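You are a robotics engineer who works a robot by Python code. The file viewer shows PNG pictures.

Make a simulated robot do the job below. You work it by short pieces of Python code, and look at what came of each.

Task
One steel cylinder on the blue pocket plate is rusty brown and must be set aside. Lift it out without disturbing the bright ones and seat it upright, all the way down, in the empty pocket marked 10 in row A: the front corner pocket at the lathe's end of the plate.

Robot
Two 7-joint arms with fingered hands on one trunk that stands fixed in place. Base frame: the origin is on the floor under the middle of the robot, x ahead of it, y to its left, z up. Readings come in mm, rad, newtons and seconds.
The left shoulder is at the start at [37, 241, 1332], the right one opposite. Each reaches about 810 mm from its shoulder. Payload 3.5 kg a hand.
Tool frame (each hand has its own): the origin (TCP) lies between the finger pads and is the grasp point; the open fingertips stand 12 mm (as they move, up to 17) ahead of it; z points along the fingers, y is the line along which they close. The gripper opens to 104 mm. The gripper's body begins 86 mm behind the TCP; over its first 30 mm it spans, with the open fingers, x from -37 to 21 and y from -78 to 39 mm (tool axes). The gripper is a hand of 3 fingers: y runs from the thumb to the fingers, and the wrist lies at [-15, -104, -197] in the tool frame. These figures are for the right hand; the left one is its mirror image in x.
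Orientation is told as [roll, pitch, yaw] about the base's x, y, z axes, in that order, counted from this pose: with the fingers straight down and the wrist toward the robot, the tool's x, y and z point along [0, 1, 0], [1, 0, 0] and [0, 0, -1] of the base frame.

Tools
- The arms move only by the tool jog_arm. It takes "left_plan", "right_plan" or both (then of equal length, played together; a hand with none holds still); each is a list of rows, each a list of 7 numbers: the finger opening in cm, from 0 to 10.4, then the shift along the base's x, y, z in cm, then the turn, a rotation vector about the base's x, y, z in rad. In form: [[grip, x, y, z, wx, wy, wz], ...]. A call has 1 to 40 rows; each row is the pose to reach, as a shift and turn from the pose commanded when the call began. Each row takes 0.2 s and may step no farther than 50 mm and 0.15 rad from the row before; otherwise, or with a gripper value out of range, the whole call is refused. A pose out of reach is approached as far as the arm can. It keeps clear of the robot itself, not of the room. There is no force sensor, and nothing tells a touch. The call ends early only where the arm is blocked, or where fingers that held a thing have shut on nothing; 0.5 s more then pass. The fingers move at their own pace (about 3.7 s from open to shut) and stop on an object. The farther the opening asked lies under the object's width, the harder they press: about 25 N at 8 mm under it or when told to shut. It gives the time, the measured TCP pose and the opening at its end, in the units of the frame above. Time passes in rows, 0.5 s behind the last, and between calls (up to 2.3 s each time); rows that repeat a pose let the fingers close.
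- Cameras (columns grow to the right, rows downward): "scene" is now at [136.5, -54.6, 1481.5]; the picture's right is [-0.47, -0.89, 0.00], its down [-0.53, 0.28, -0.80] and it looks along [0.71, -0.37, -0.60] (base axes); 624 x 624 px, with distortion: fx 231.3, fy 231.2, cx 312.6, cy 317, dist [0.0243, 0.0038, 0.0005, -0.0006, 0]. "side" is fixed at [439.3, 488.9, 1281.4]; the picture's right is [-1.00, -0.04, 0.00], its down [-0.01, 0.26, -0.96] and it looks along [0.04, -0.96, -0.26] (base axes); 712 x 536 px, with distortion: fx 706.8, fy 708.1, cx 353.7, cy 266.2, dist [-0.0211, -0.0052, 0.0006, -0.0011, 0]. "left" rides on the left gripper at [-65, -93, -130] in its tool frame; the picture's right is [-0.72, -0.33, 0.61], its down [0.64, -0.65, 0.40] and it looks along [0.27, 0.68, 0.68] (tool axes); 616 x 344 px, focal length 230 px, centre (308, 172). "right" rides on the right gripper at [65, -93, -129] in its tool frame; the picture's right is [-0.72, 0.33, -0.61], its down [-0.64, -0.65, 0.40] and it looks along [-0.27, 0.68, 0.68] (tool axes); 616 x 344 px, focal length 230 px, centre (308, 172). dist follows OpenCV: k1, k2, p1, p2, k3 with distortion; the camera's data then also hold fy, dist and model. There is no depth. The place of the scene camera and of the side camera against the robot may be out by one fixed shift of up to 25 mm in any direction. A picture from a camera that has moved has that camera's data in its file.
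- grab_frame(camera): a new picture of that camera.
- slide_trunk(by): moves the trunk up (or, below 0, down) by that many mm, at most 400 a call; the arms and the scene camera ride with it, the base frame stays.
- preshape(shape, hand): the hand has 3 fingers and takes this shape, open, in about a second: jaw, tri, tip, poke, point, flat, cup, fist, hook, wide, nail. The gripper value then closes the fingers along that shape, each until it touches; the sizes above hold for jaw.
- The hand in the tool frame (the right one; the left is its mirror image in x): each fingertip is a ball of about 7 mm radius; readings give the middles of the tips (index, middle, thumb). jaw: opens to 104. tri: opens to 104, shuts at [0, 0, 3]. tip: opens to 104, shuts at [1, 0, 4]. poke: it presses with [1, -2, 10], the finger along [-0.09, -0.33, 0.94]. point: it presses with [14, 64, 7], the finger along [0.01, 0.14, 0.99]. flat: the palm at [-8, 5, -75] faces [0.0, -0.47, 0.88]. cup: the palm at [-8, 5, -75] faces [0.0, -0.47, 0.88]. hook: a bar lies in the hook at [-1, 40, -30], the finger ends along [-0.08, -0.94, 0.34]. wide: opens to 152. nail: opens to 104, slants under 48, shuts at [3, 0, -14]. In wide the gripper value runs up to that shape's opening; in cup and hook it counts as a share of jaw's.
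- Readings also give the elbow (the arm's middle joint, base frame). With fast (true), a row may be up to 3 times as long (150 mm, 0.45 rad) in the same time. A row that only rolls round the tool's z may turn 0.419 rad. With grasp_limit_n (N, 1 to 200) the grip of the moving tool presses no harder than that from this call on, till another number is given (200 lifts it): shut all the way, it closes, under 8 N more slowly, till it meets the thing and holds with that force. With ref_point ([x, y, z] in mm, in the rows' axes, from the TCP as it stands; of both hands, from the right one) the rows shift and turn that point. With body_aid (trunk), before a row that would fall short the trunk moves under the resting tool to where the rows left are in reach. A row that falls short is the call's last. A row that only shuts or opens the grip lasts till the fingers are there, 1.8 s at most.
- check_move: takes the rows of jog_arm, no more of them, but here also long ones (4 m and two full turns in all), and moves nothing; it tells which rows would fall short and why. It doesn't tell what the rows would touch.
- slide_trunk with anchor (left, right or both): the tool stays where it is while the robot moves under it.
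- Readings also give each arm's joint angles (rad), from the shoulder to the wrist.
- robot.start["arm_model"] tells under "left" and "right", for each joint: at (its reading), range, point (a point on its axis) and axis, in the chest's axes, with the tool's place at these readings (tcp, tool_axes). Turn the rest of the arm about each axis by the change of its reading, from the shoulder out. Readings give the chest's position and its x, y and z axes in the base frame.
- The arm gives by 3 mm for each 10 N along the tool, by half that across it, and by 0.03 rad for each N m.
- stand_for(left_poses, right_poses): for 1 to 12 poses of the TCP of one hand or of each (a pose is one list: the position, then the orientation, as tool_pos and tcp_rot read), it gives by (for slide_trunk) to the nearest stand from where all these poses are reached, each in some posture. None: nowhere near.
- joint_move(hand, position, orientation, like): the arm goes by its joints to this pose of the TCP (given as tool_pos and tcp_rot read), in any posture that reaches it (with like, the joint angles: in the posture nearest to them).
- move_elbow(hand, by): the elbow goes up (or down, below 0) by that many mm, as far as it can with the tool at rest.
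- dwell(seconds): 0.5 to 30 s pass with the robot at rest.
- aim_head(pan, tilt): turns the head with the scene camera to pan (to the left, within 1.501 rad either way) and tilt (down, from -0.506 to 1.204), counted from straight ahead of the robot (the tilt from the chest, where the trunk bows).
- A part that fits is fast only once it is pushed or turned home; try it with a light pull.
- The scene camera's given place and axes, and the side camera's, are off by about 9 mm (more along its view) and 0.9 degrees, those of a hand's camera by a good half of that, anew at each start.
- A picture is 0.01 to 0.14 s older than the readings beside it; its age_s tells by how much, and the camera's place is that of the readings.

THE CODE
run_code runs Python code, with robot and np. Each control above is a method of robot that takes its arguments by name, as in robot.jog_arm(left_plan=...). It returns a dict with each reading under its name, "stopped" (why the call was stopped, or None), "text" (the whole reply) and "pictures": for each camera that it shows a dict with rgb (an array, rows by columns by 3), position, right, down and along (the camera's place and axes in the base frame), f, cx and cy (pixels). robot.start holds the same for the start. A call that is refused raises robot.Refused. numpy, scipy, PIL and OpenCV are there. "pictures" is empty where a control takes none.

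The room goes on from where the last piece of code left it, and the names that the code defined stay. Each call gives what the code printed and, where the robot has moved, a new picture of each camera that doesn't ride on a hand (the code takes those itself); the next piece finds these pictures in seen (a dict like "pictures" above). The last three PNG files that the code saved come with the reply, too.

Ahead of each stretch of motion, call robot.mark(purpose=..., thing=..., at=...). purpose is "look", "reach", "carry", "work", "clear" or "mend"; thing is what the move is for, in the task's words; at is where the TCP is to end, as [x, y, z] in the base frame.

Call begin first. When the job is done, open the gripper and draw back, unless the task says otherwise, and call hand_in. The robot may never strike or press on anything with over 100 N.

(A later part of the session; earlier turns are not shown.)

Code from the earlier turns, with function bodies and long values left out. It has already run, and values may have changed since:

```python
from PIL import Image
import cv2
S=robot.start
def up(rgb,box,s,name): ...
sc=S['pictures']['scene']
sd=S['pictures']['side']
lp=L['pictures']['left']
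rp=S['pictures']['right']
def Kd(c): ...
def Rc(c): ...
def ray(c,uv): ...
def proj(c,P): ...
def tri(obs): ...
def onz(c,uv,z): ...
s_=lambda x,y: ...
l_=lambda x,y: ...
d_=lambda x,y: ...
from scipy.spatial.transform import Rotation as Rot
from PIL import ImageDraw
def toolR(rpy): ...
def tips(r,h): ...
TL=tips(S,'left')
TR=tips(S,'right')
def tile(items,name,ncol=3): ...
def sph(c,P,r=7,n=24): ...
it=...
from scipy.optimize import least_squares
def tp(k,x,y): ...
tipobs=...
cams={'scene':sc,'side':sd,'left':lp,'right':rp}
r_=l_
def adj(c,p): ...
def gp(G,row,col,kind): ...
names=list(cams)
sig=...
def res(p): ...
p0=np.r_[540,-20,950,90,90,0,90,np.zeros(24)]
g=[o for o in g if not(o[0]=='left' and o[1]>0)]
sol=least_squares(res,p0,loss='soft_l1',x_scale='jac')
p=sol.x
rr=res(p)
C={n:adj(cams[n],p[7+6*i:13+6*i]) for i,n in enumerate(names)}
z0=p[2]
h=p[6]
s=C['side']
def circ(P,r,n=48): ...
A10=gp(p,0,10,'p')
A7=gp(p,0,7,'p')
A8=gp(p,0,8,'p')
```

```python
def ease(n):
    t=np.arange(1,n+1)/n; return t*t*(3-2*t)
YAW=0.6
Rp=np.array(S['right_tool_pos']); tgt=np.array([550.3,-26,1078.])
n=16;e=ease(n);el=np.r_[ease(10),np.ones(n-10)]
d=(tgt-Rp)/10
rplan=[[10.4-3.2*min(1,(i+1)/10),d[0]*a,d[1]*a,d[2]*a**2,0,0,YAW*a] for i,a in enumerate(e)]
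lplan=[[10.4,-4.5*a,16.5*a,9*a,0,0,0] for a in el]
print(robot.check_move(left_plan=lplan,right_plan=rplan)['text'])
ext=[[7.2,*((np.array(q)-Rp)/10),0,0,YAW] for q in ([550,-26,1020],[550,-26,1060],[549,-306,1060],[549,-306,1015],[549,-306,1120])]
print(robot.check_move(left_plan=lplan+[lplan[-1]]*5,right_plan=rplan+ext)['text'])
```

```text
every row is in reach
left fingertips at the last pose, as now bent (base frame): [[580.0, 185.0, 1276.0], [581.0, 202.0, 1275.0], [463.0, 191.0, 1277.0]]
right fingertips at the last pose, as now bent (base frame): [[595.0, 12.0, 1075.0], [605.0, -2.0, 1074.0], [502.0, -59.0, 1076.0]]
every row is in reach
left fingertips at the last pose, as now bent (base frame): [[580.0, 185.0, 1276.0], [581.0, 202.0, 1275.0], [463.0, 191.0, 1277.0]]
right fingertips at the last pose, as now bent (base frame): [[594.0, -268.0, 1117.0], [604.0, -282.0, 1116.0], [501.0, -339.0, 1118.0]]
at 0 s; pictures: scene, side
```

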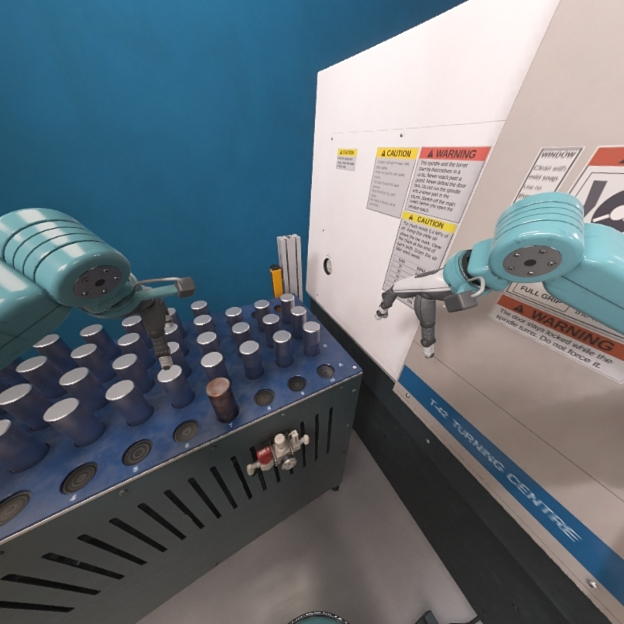

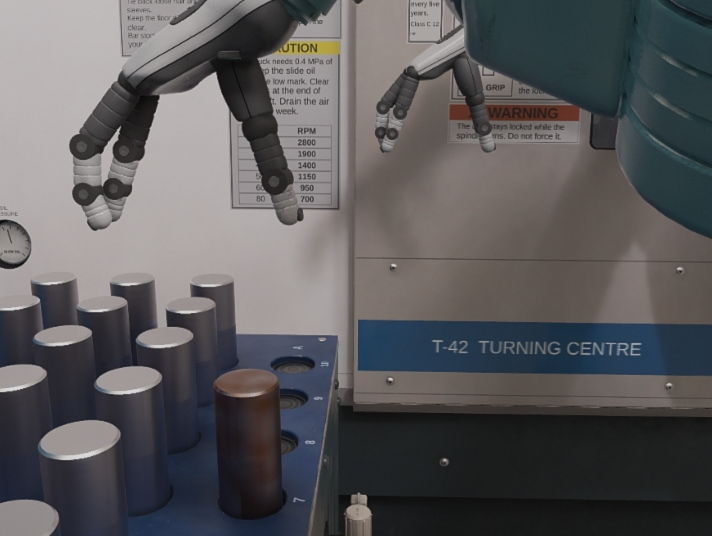

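```python
robot.mark(purpose='reach',thing='rusty brown steel cylinder',at=tgt.tolist())
r1=robot.jog_arm(left_plan=lplan,right_plan=rplan); print(r1['text'])
cmd=tgt.copy()
def shots(): return {n:robot.grab_frame(camera=n)['pictures'][n] for n in('right','side','scene','left')}
P1=shots()
up(P1['right']['rgb'],(0,0,616,344),2,'a.png');up(P1['side']['rgb'],(130,200,400,536),3,'b.png')
print({n:(P1[n]['position'],P1[n]['along']) for n in P1})
```

```text
clock: 3.7
left_tool_pos: [522.1, 192.4, 1278.5]
left_tcp_rot: [-0.001, 0.0, 0.0]
left_grip_width: 103.6
left_shape: jaw
left_fingertips: [[-6.0, 57.8, 3.5], [11.0, 58.7, 3.9], [0.0, -58.4, 2.8]]
left_joint angles: [1.501, 0.641, -0.909, 1.789, 1.011, -1.808, 0.876]
left_elbow: [297.6, 403.7, 1319.2]
right_tool_pos: [551.3, -25.8, 1079.0]
right_tcp_rot: [-0.002, 0.001, 0.6]
right_grip_width: 74.6
right_shape: jaw
right_fingertips: [[6.0, 43.0, 4.3], [-11.1, 42.8, 3.7], [0.0, -43.4, 3.8]]
right_joint angles: [1.054, 0.265, -0.915, 1.515, 0.742, -1.34, 0.321]
right_elbow: [299.0, -297.7, 1186.3]
left joints allow a turn about the tool's z of: [2.094, -2.094]
right joints allow a turn about the tool's z of: [1.92, -1.222]
trunk travel left (down, up): [-427.0, 327.0]
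chest position: [18.4, 0.3, 1334.1]
chest axes: [[0.9988, 0.0, -0.0486], [0.0, 1.0, 0.0], [0.0486, 0.0, 0.9988]]
head pan, tilt: [-0.483, 0.639]
{'right': (array([ 434.5,  -24.3, 1207.6]), array([ 0.716,  0.163, -0.678])), 'side': (array([ 439.3,  488.9, 1281.4]), array([ 0.039, -0.964, -0.262])), 'scene': (array([ 136.6,  -54.6, 1480.8]), array([ 0.711, -0.373, -0.596])), 'left': (array([ 429.1,  129.5, 1409.1]), array([ 0.683,  0.268, -0.679]))}
at 4 s; pictures: scene, side, a.png, b.png
```

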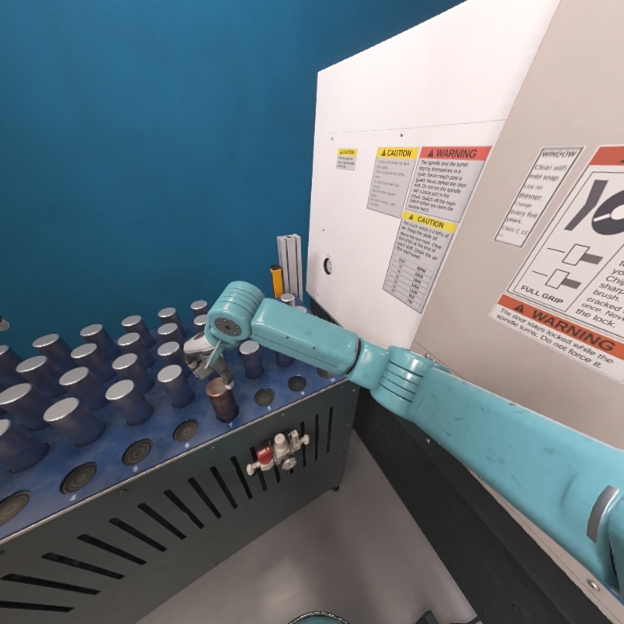

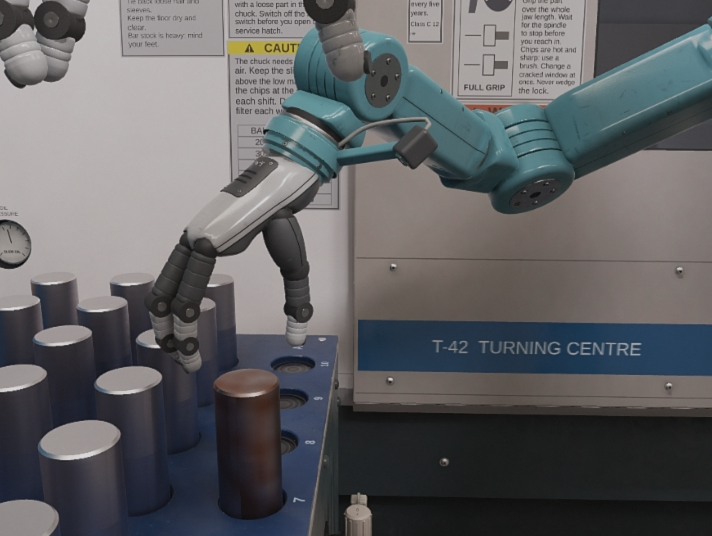

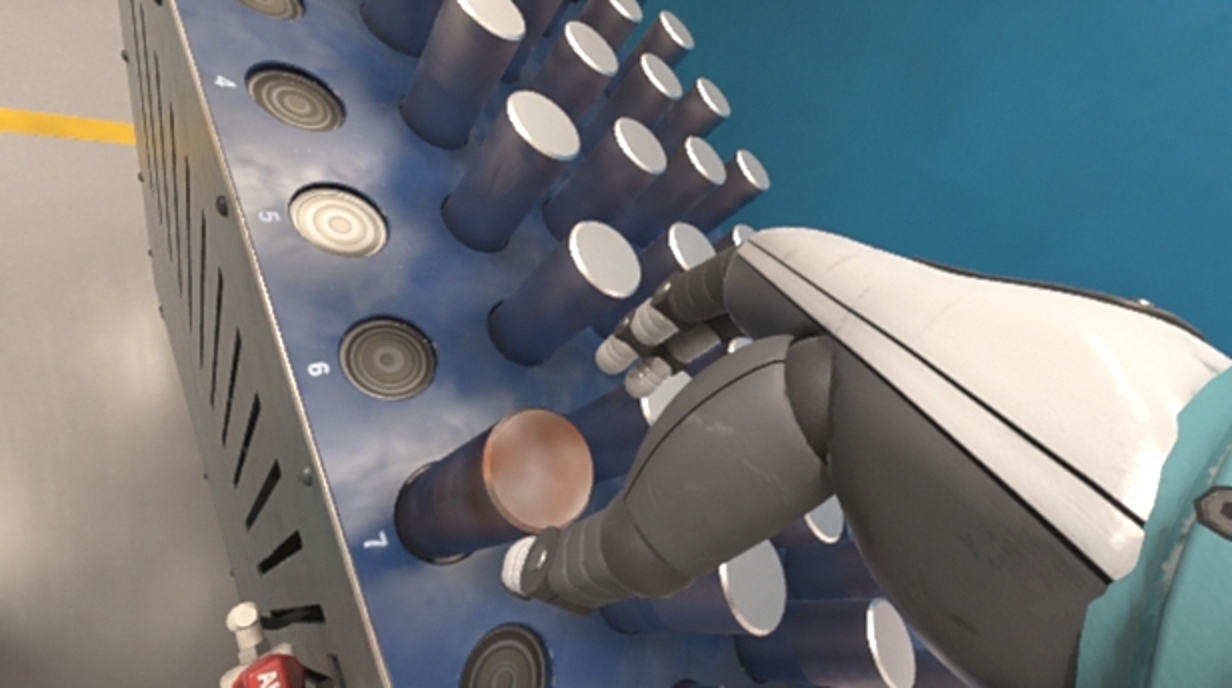

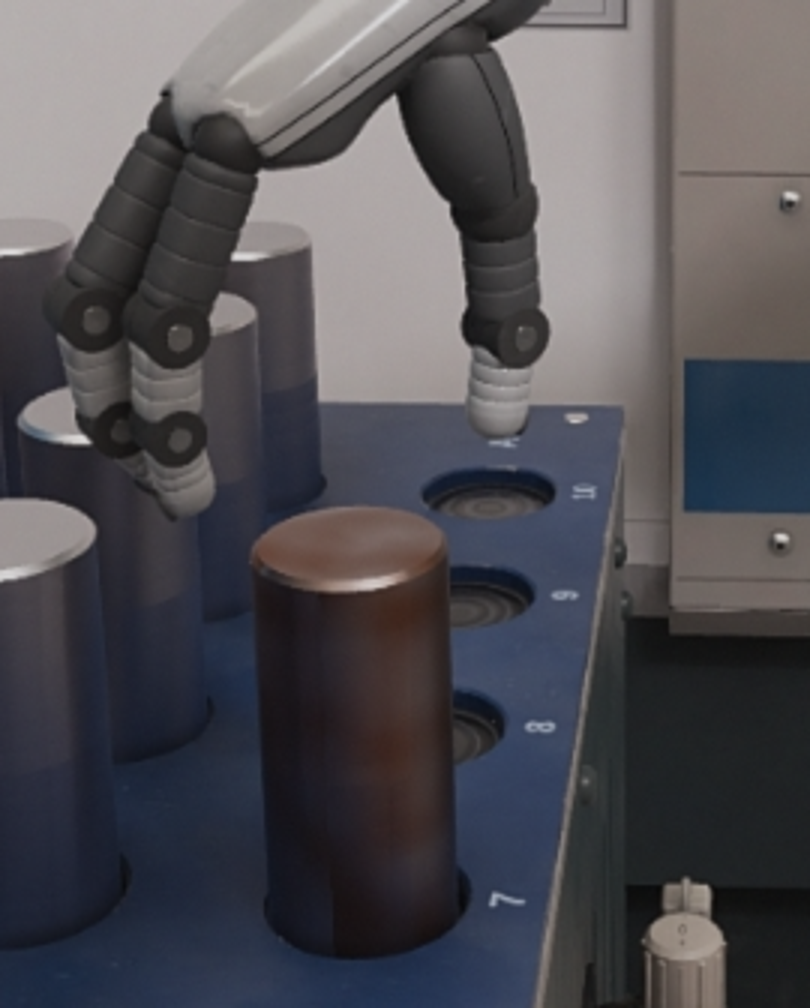

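```python
def adjc(c,q):  # correction in the camera's own frame
    R=Rc(c).T; return adj(c,np.r_[R@q[:3],R@q[3:]])
views={'scene':('scene',sc),'side':('side',sd),'left':('left',lp),'right':('right',rp),'right1':('right',P1['right']),'left1':('left',P1['left'])}
g2=list(g)+[('right1',0,7,'t',r_(538,470)),('right1',0,6,'p',r_(388,357)),('right1',0,5,'p',r_(338,219)),('right1',0,4,'p',r_(295,96)),
('right1',1,6,'t',r_(605,259)),('right1',1,5,'t',r_(543,125)),('right1',2,5,'t',r_(640,146)),('right1',2,4,'t',r_(591,48)),('right1',3,5,'t',r_(705,161)),('right1',3,4,'t',r_(660,76)),('right1',4,5,'t',r_(753,170)),('right1',4,4,'t',r_(713,98))]
T1=tips(r1,'right'); TL1=tips(r1,'left')
b_=lambda x,y:np.array([130+x/3-.5,200+y/3-.5])
tip2=list(tipobs)+[('side',T1[0],b_(187,489)),('side',T1[2],b_(497,411)),('right1',T1[0],r_(612,358)),('right1',T1[1],r_(641,382))]
def gp2(p,row,col,k):
    P=gp(p,row,col,k)
    if (row,col,k)==(0,7,'t'): P=P+np.r_[p[31:33],0]
    return P
def Cv(p,n,c): i=names.index(n); return adjc(c,p[7+6*i:13+6*i])
sig2={'scene':[15,15,20,.012,.012,.012],'side':[15,15,20,.012,.012,.012],'left':[4,4,9,.007,.007,.007],'right':[4,4,9,.007,.007,.007]}
def res2(p):
    C={v:Cv(p,n,c) for v,(n,c) in views.items()}
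    r=[]
    for n,row,col,k,uv in g2: r+=list((proj(C[n],gp2(p,row,col,k))[0]-uv)/(.5 if k=='t' else .35))
    for n,P,uv in tip2: r+=list((proj(C[n],P)[0]-uv)/2)
    for i,n in enumerate(names): r+=list(p[7+6*i:13+6*i]/sig2[n])
    return np.r_[r,p[31:33]/1.]
def fit():
    global p,C
    sol=least_squares(res2,np.r_[p[:7],np.zeros(26)] if len(p)<33 else p,loss='soft_l1',x_scale='jac'); p=sol.x
    print(p[:7],p[31:]);print(p[7:31].reshape(4,6)); rr=res2(p)
    for k,o in enumerate(g2): 
        if np.abs(rr[2*k:2*k+2]).max()>1.6: print(o[:4],rr[2*k:2*k+2])
    print((rr[2*len(g2):2*len(g2)+2*len(tip2)]*2).reshape(-1,2).T)
    print(np.sqrt(np.diag(np.linalg.inv(sol.jac.T@sol.jac)))[:7])
    C={v:Cv(p,n,c) for v,(n,c) in views.items()}
    print('rust',gp2(p,0,7,'t'),'A10',gp(p,0,10,'p'))
fit()
def over(c,rgb,pts,box,s,name):
    x0,y0,x1,y1=box
    im=Image.fromarray(np.asarray(rgb,dtype=np.uint8)).crop(box).resize(((x1-x0)*s,(y1-y0)*s),Image.BICUBIC); d=ImageDraw.Draw(im)
    for P,col in pts:
        for m in proj(c,P):
            x=(m[0]+.5-x0)*s;y=(m[1]+.5-y0)*s; d.ellipse((x-1.3,y-1.3,x+1.3,y+1.3),fill=col)
    im.save(name)
allp=[(circ(gp(p,0,c,'p'),26.3,16),'red') for c in range(3,11)]+[(gp(p,r,c,'t'),'red') for r in range(1,5) for c in range(1,11)]
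over(C['left1'],P1['left']['rgb'],allp,(0,0,616,344),2,'a.png')
over(C['right1'],P1['right']['rgb'],allp+[(circ(gp2(p,0,7,'t')-[0,0,2],25),'lime'),(T1,'yellow')],(130,100,400,344),4,'b.png')
```

```text
[549.28  -26.97  942.609  92.193  93.381  -0.002 102.202] [0.99  0.277]
[[ -5.416 -14.7    27.244  -0.002  -0.001   0.001]
 [-13.989   6.717  22.696   0.006   0.011  -0.002]
 [  8.913  -0.648  16.216  -0.004   0.011   0.002]
 [  9.279  -1.822  10.706   0.003   0.004  -0.003]]
('left', 0, 8, 'p') [ 0.609 -2.892]
('scene', 0, 6, 'p') [ 0.219 -2.068]
('left', 0, 6, 'p') [-2.405  0.313]
('side', 1, 8, 't') [-1.604 -0.03 ]
('right', 1, 8, 't') [ 0.315 -1.94 ]
('left', 1, 9, 't') [-0.919  1.637]
[[ 0.963  0.661 -0.918  1.251 -0.007  1.046  0.767 -0.156  0.549  0.672  0.225 -0.121 -0.657 -1.765 -0.723 -0.587 -0.83  -0.814 -0.539 -0.167]
 [-0.118  1.13   0.406  0.013 -0.622  0.784 -0.1   -2.106  0.677 -0.139  0.051 -0.22  -7.132  1.504  1.537 -3.13  -2.285 -2.011 -0.867 -0.155]]
[0.678 0.676 1.107 0.287 0.196 0.002 0.568]
rust [ 550.27   -26.693 1044.811] A10 [ 548.669 -307.112  942.609]
at 4 s; pictures: a.png, b.png
```

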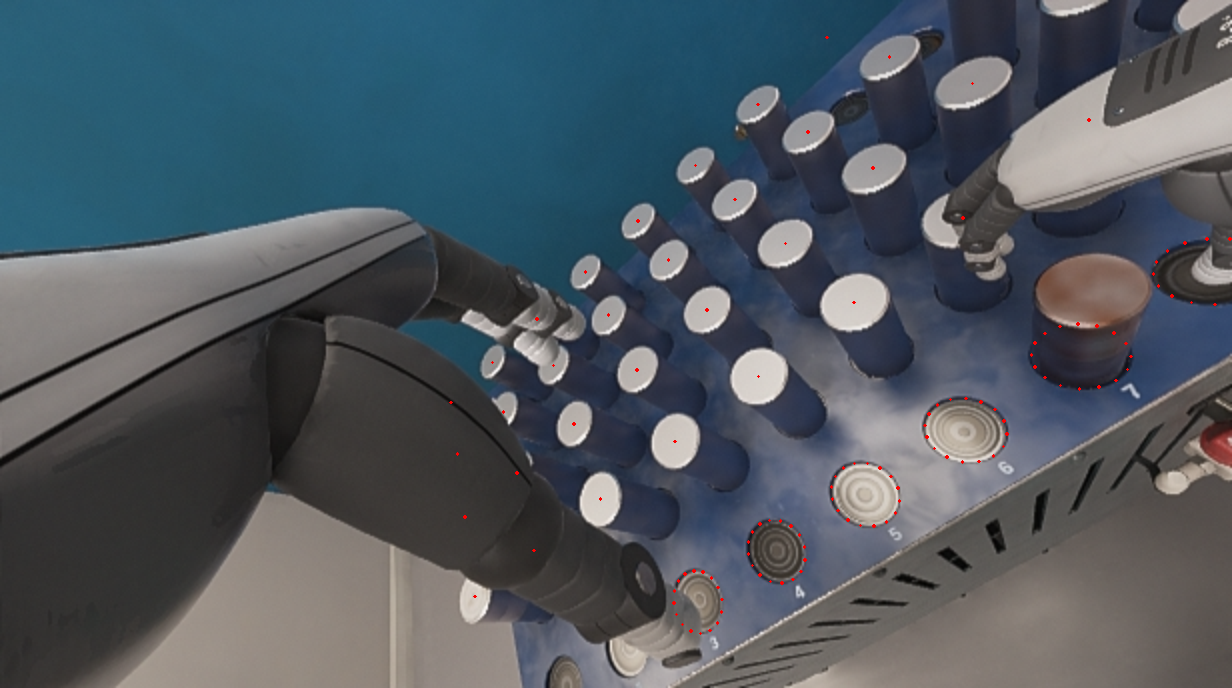

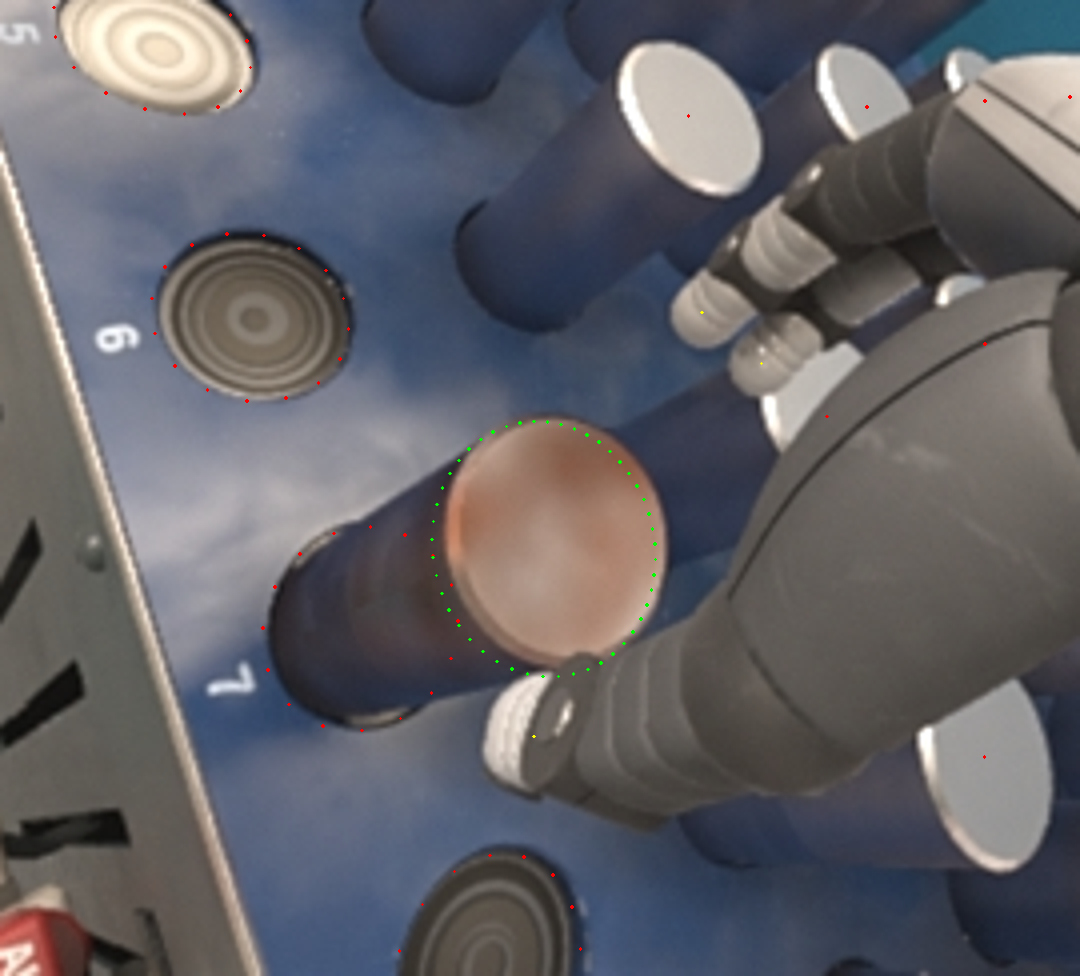

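```python
tg=np.array([549.6,-25.9,1027.5]); d=(tg-cmd)/10
robot.mark(purpose='reach',thing='rusty brown steel cylinder',at=tg.tolist())
plan=[[7.2-.5*a,*(d*a),0,0,0] for a in ease(6)]+[[0,*d,0,0,0]]
r2=robot.jog_arm(right_plan=plan,grasp_limit_n=45); cmd=tg
def show(r): print(r['stopped'],'\n'.join(l for l in r['text'].split('\n') if not l.startswith('left')))
show(r2)
P2=shots()
up(P2['right']['rgb'],(0,0,616,344),2,'a.png');up(P2['side']['rgb'],(130,200,400,536),3,'b.png');up(P2['left']['rgb'],(440,60,616,240),5,'c.png')
```

```text
None clock: 7.2
right_tool_pos: [550.0, -25.6, 1028.3]
right_tcp_rot: [-0.001, 0.001, 0.6]
right_grip_width: 38.5
right_shape: jaw
right_fingertips: [[6.2, 26.7, 3.6], [-11.3, 25.3, 4.1], [-0.1, -31.1, 2.9]]
right_joint angles: [0.972, 0.262, -0.944, 1.464, 0.688, -1.234, 0.302]
right_elbow: [287.8, -294.9, 1165.7]
right joints allow a turn about the tool's z of: [1.92, -1.222]
trunk travel left (down, up): [-427.0, 327.0]
chest position: [18.5, 0.4, 1334.1]
chest axes: [[0.9988, 0.0, -0.0487], [0.0, 1.0, -0.0001], [0.0487, 0.0001, 0.9988]]
head pan, tilt: [-0.483, 0.639]
at 7 s; pictures: scene, side, a.png, b.png, c.png
```

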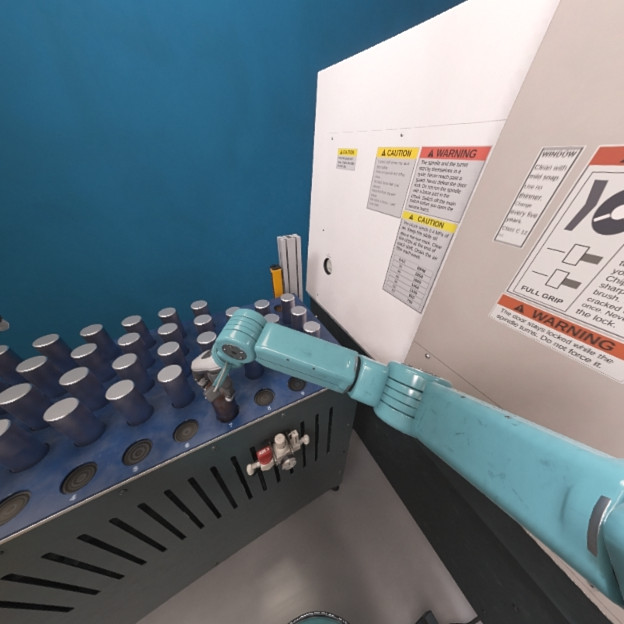

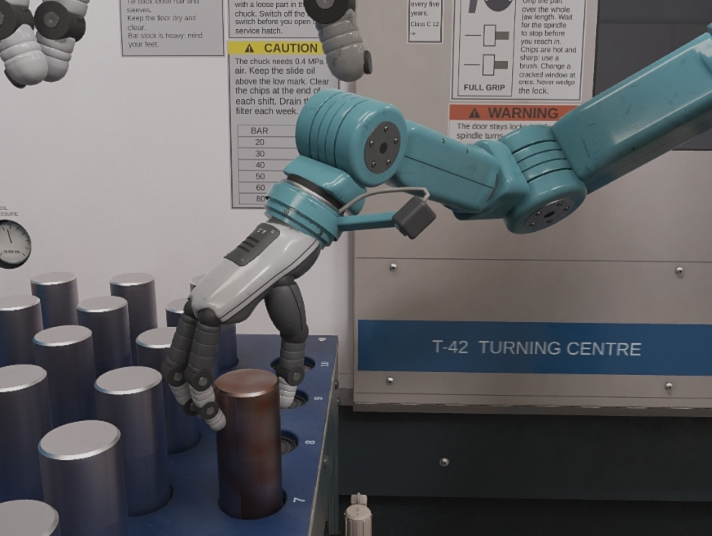

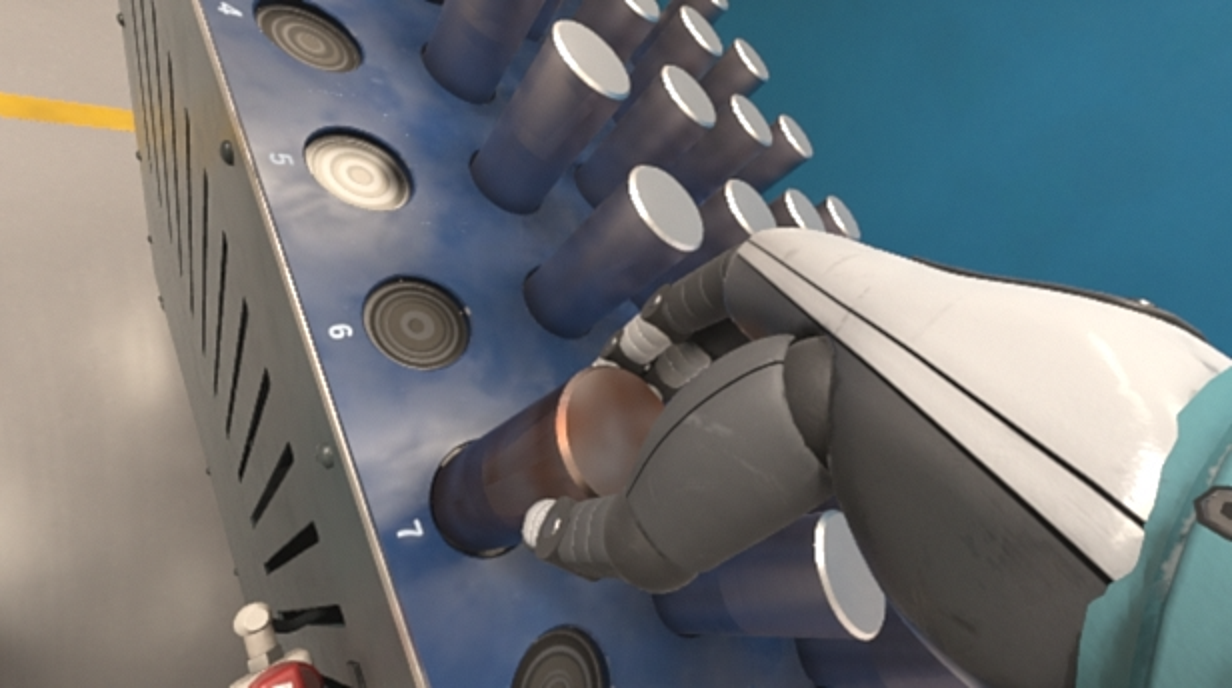

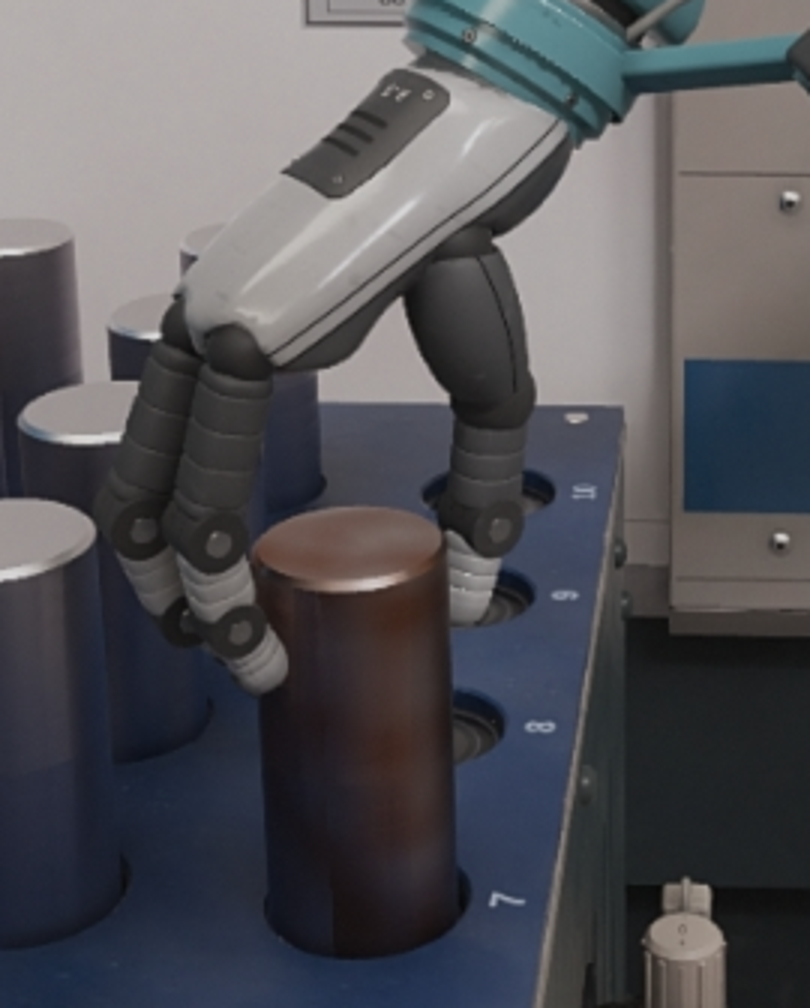

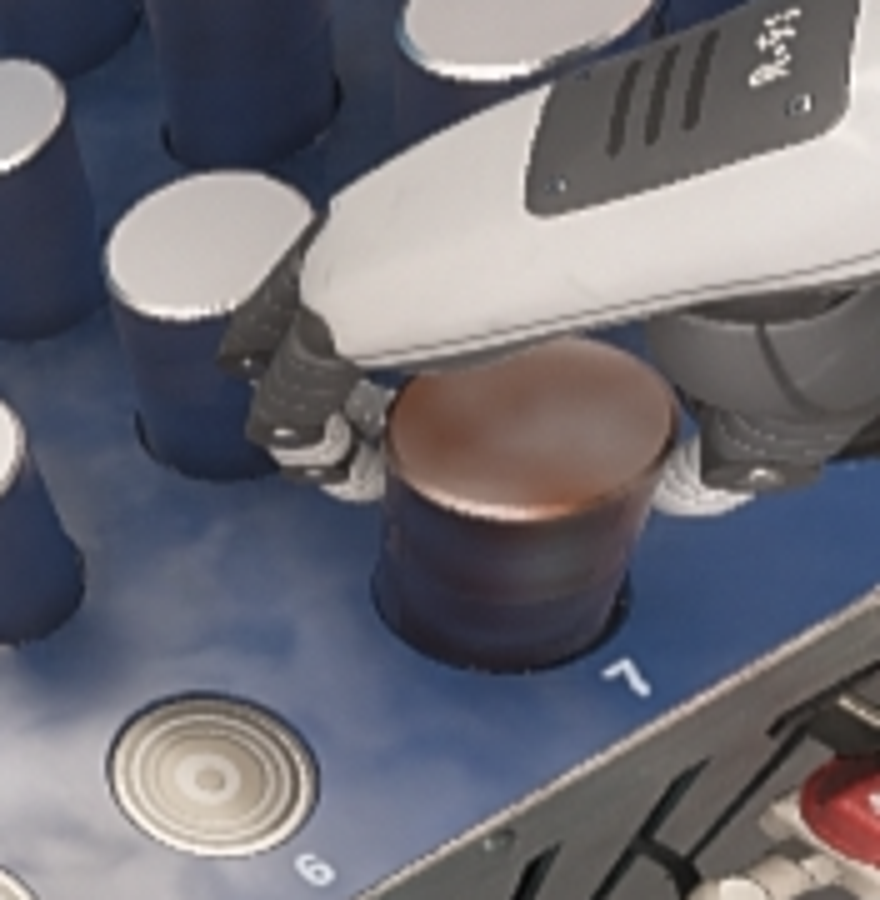

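```python
tg=cmd+[0,0,32]; d=(tg-cmd)/10
robot.mark(purpose='carry',thing='rusty brown steel cylinder',at=tg.tolist())
r3=robot.jog_arm(right_plan=[[0,*(d*a),0,0,0] for a in ease(6)]); cmd=tg
show(r3)
P3=shots()
up(P3['right']['rgb'],(0,0,616,344),2,'a.png');up(P3['side']['rgb'],(130,200,400,536),3,'b.png');up(P3['left']['rgb'],(440,60,616,240),5,'c.png')
```

```text
None clock: 9.3
right_tool_pos: [550.7, -25.6, 1059.8]
right_tcp_rot: [0.001, -0.001, 0.598]
right_grip_width: 35.9
right_shape: jaw
right_fingertips: [[5.6, 24.8, 3.9], [-11.3, 26.7, 3.6], [-0.1, -31.1, 2.9]]
right_joint angles: [1.019, 0.26, -0.92, 1.503, 0.716, -1.309, 0.316]
right_elbow: [292.4, -297.2, 1176.9]
right joints allow a turn about the tool's z of: [1.92, -1.222]
trunk travel left (down, up): [-427.0, 327.0]
chest position: [19.2, -0.1, 1332.7]
chest axes: [[0.9988, 0.0, -0.0498], [0.0, 1.0, 0.0001], [0.0498, -0.0001, 0.9988]]
head pan, tilt: [-0.483, 0.639]
at 9 s; pictures: scene, side, a.png, b.png, c.png
```

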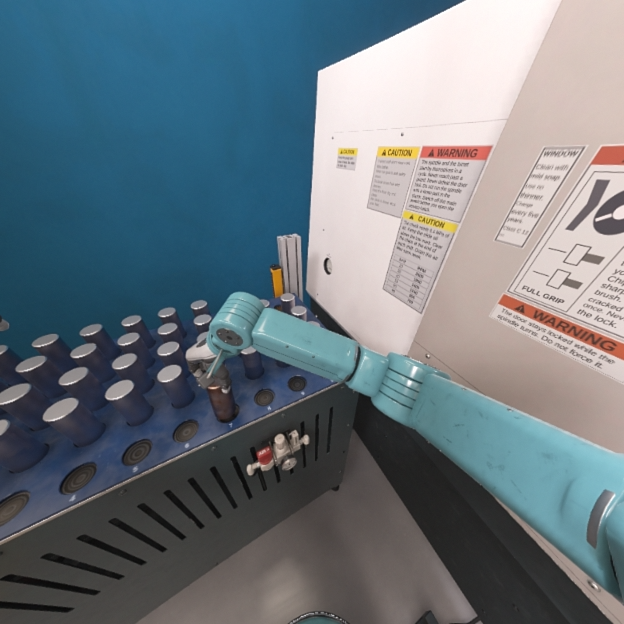

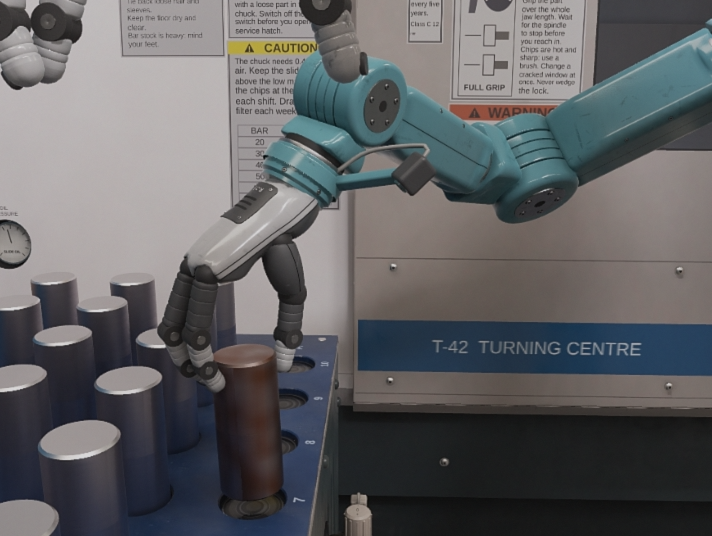

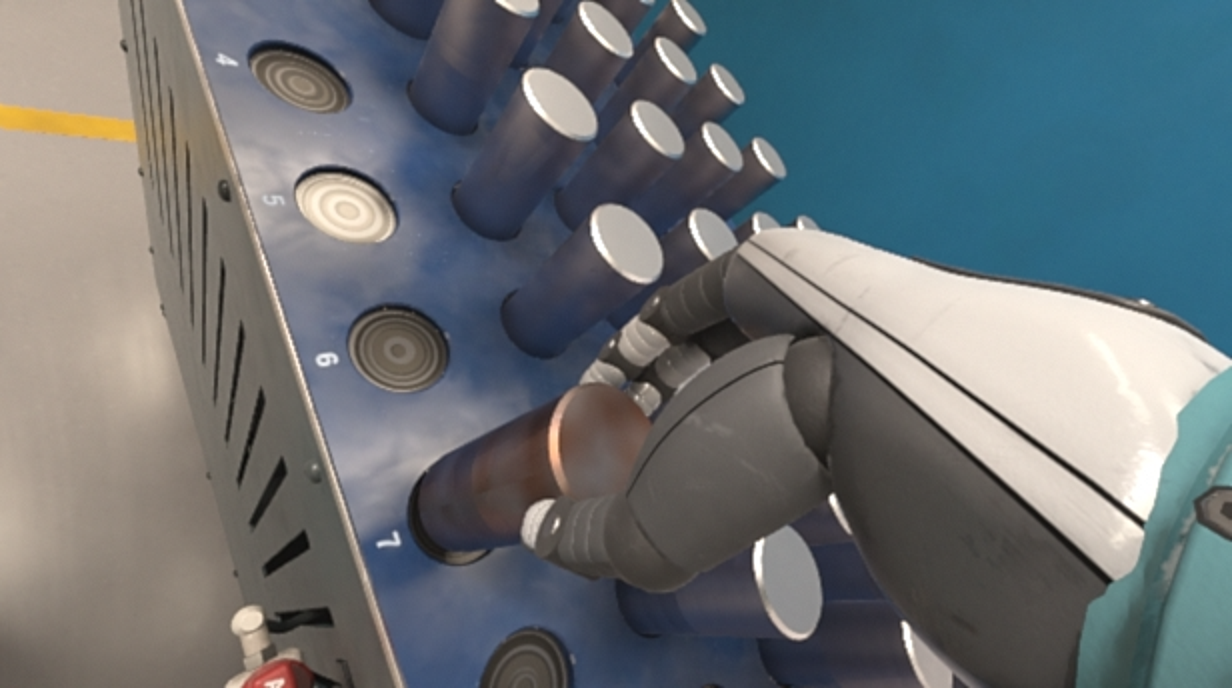

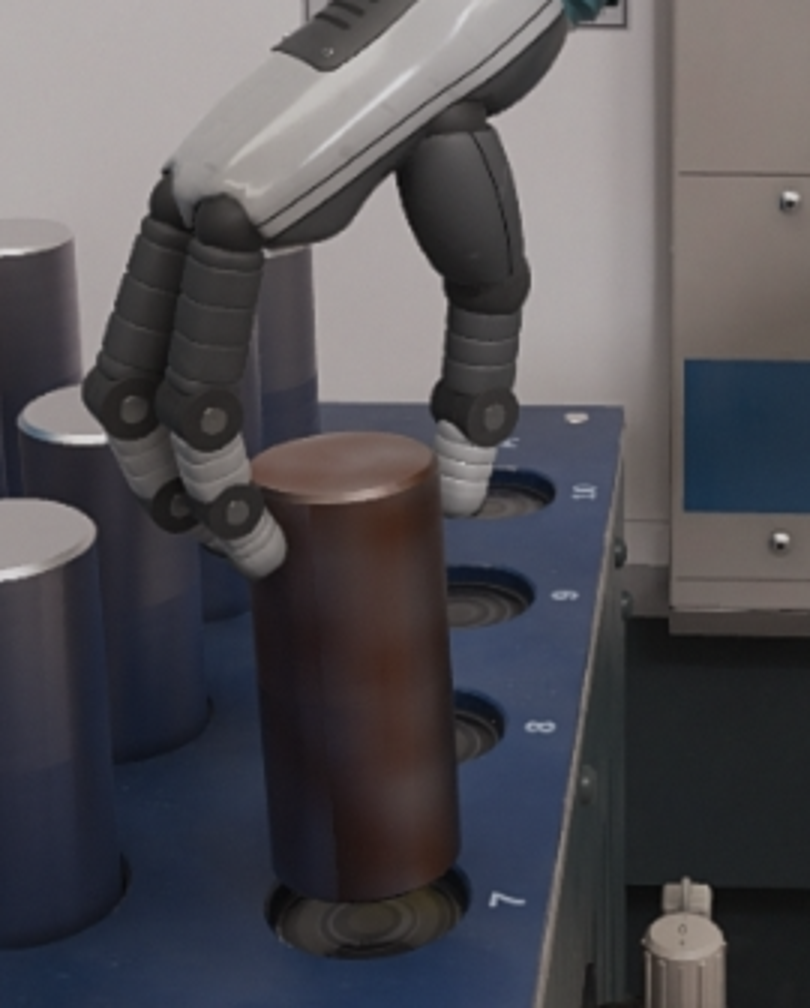

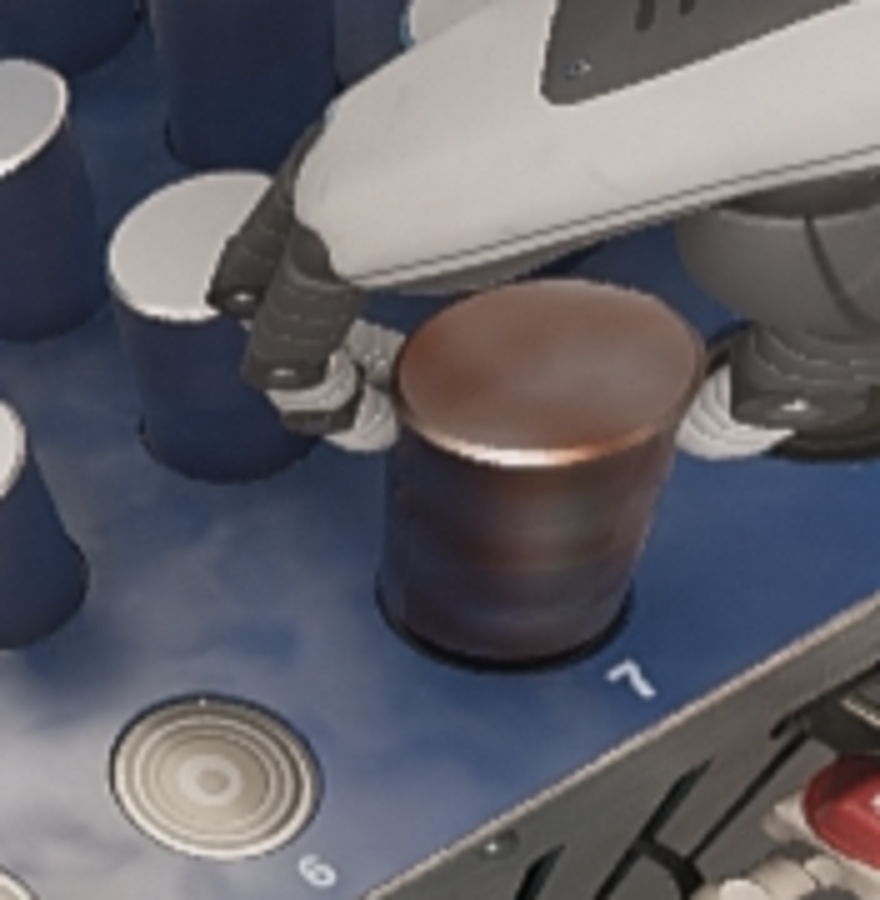

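```python
P4=shots()
a=P3['side']['rgb'].astype(float);b=P4['side']['rgb'].astype(float)
print(np.abs(a-b)[330:520,200:300].mean(),np.abs(a-b)[330:520,400:500].mean())
out=Image.new('RGB',(1500,1000))
for k,Q in enumerate((P2,P3,P4)):
    out.paste(Image.fromarray(Q['side']['rgb']).crop((195,325,295,525)).resize((500,1000),Image.BICUBIC),(500*k,0))
out.save('a.png')
out=Image.new('RGB',(900,1440))
for k,Q in enumerate((P2,P4)):
    out.paste(Image.fromarray(Q['right']['rgb']).crop((195,170,345,290)).resize((900,720),Image.BICUBIC),(0,720*k))
out.save('b.png')
```

```text
0.7908070175438596 0.7964035087719298
at 9 s; pictures: a.png, b.png
```

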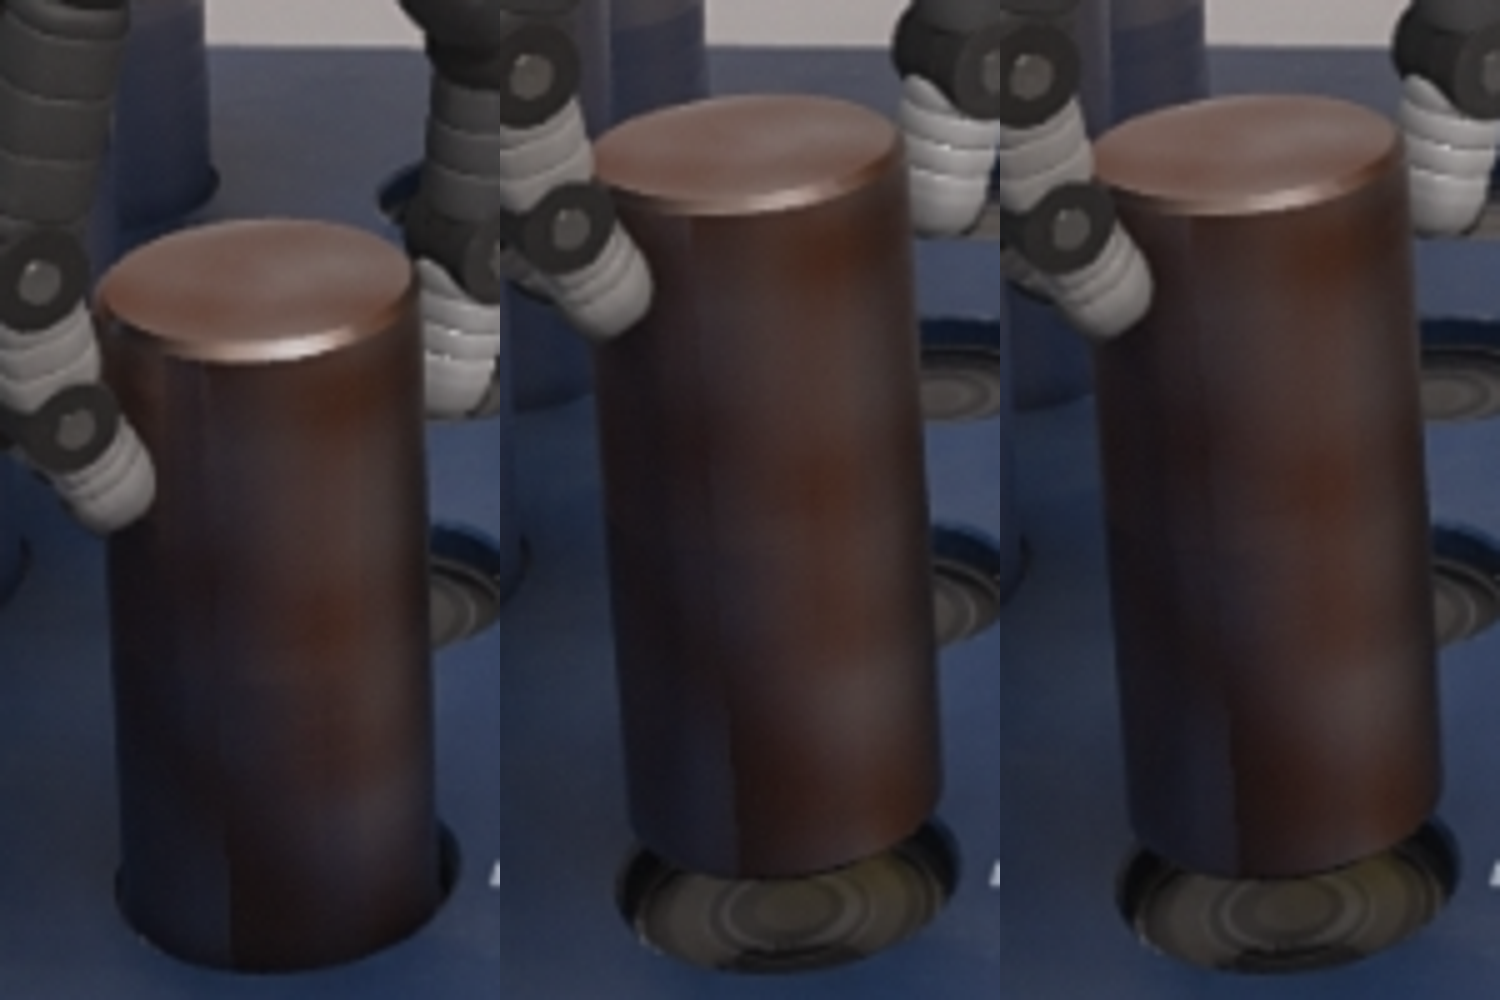

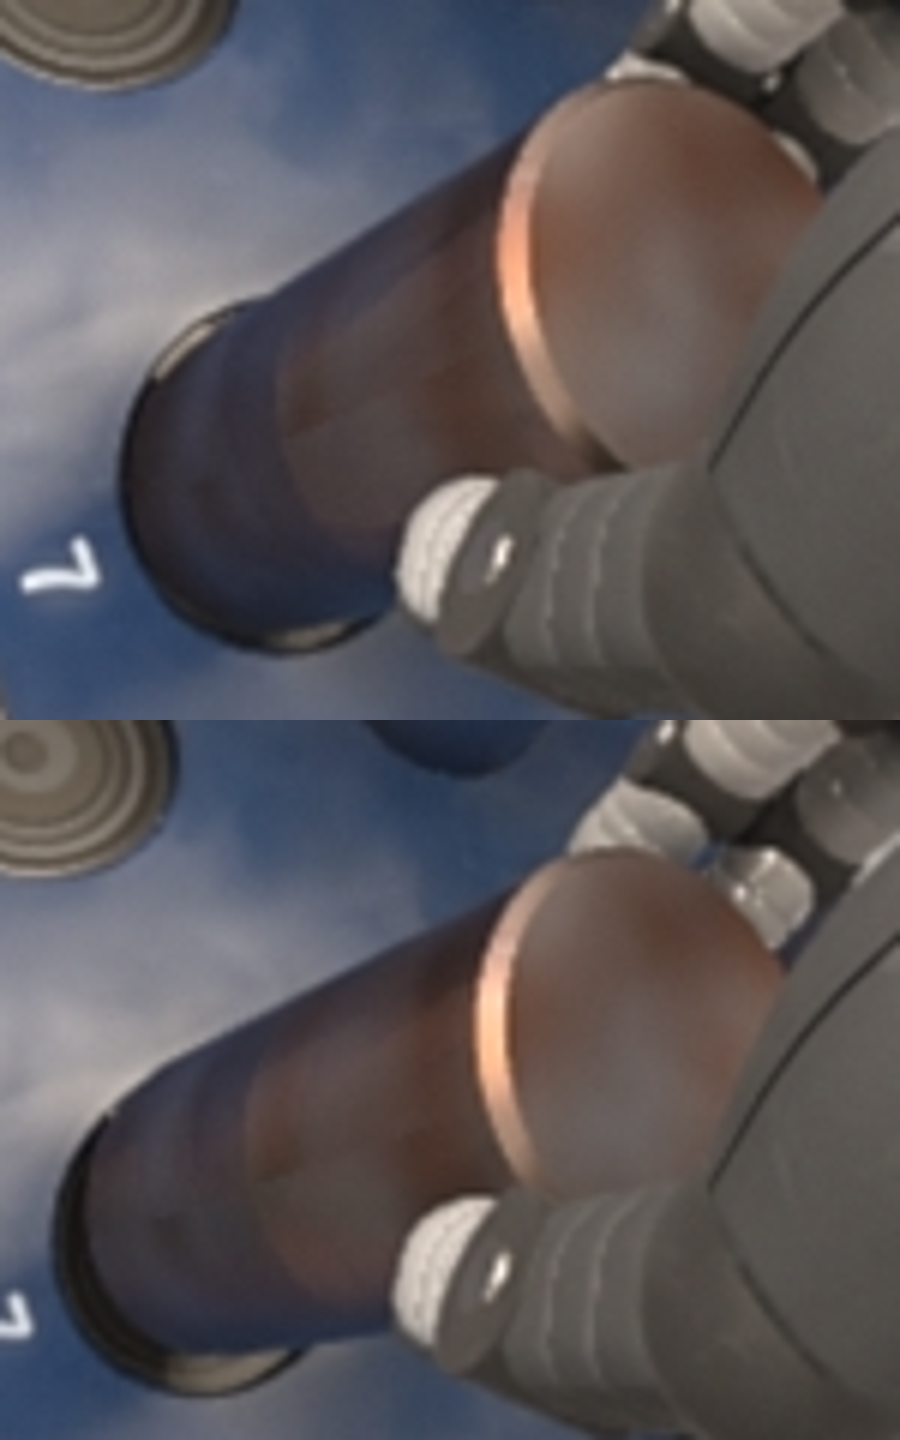

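```python
r4=robot.dwell(seconds=1.0); show(r4)
P5=shots()
def shift(A,B,box):
    x0,y0,x1,y1=box
    a=cv2.cvtColor(A,cv2.COLOR_RGB2GRAY).astype(np.float32);b=cv2.cvtColor(B,cv2.COLOR_RGB2GRAY).astype(np.float32)
    W=np.array([[1,0,x0],[0,1,y0]],np.float32)
    cc,W=cv2.findTransformECC(a[y0:y1,x0:x1],b,W,cv2.MOTION_TRANSLATION,(3,100,1e-6),None,1)
    return round(cc,3),W[:,2]-[x0,y0]
print('top',shift(P4['side']['rgb'],P5['side']['rgb'],(238,340,270,375)),'bottom',shift(P4['side']['rgb'],P5['side']['rgb'],(230,470,275,503)),'hand',shift(P4['side']['rgb'],P5['side']['rgb'],(215,185,280,230)))
print('handcam',shift(P4['right']['rgb'],P5['right']['rgb'],(265,205,300,240)))
out=Image.new('RGB',(1000,1000))
for k,Q in enumerate((P4,P5)):
    out.paste(Image.fromarray(Q['side']['rgb']).crop((195,325,295,525)).resize((500,1000),Image.BICUBIC),(500*k,0))
out.save('a.png')
```

```text
None clock: 10.3
right_tool_pos: [550.6, -25.6, 1059.6]
right_tcp_rot: [0.001, 0.001, 0.601]
right_grip_width: 35.9
right_shape: jaw
right_fingertips: [[5.6, 24.8, 3.9], [-11.3, 26.7, 3.6], [-0.1, -31.1, 2.9]]
right_joint angles: [1.018, 0.26, -0.92, 1.501, 0.716, -1.307, 0.316]
right_elbow: [292.4, -297.2, 1176.9]
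trunk travel left (down, up): [-427.0, 327.0]
chest position: [19.2, -0.1, 1332.7]
chest axes: [[0.9988, 0.0, -0.0498], [0.0, 1.0, 0.0001], [0.0498, -0.0001, 0.9988]]
head pan, tilt: [-0.483, 0.639]
top (0.995, array([0.269, 0.313])) bottom (0.987, array([0.476, 0.442])) hand (0.994, array([0.263, 0.428]))
handcam (0.997, array([-0.106, -0.046]))
at 10 s; pictures: scene, side, a.png
```

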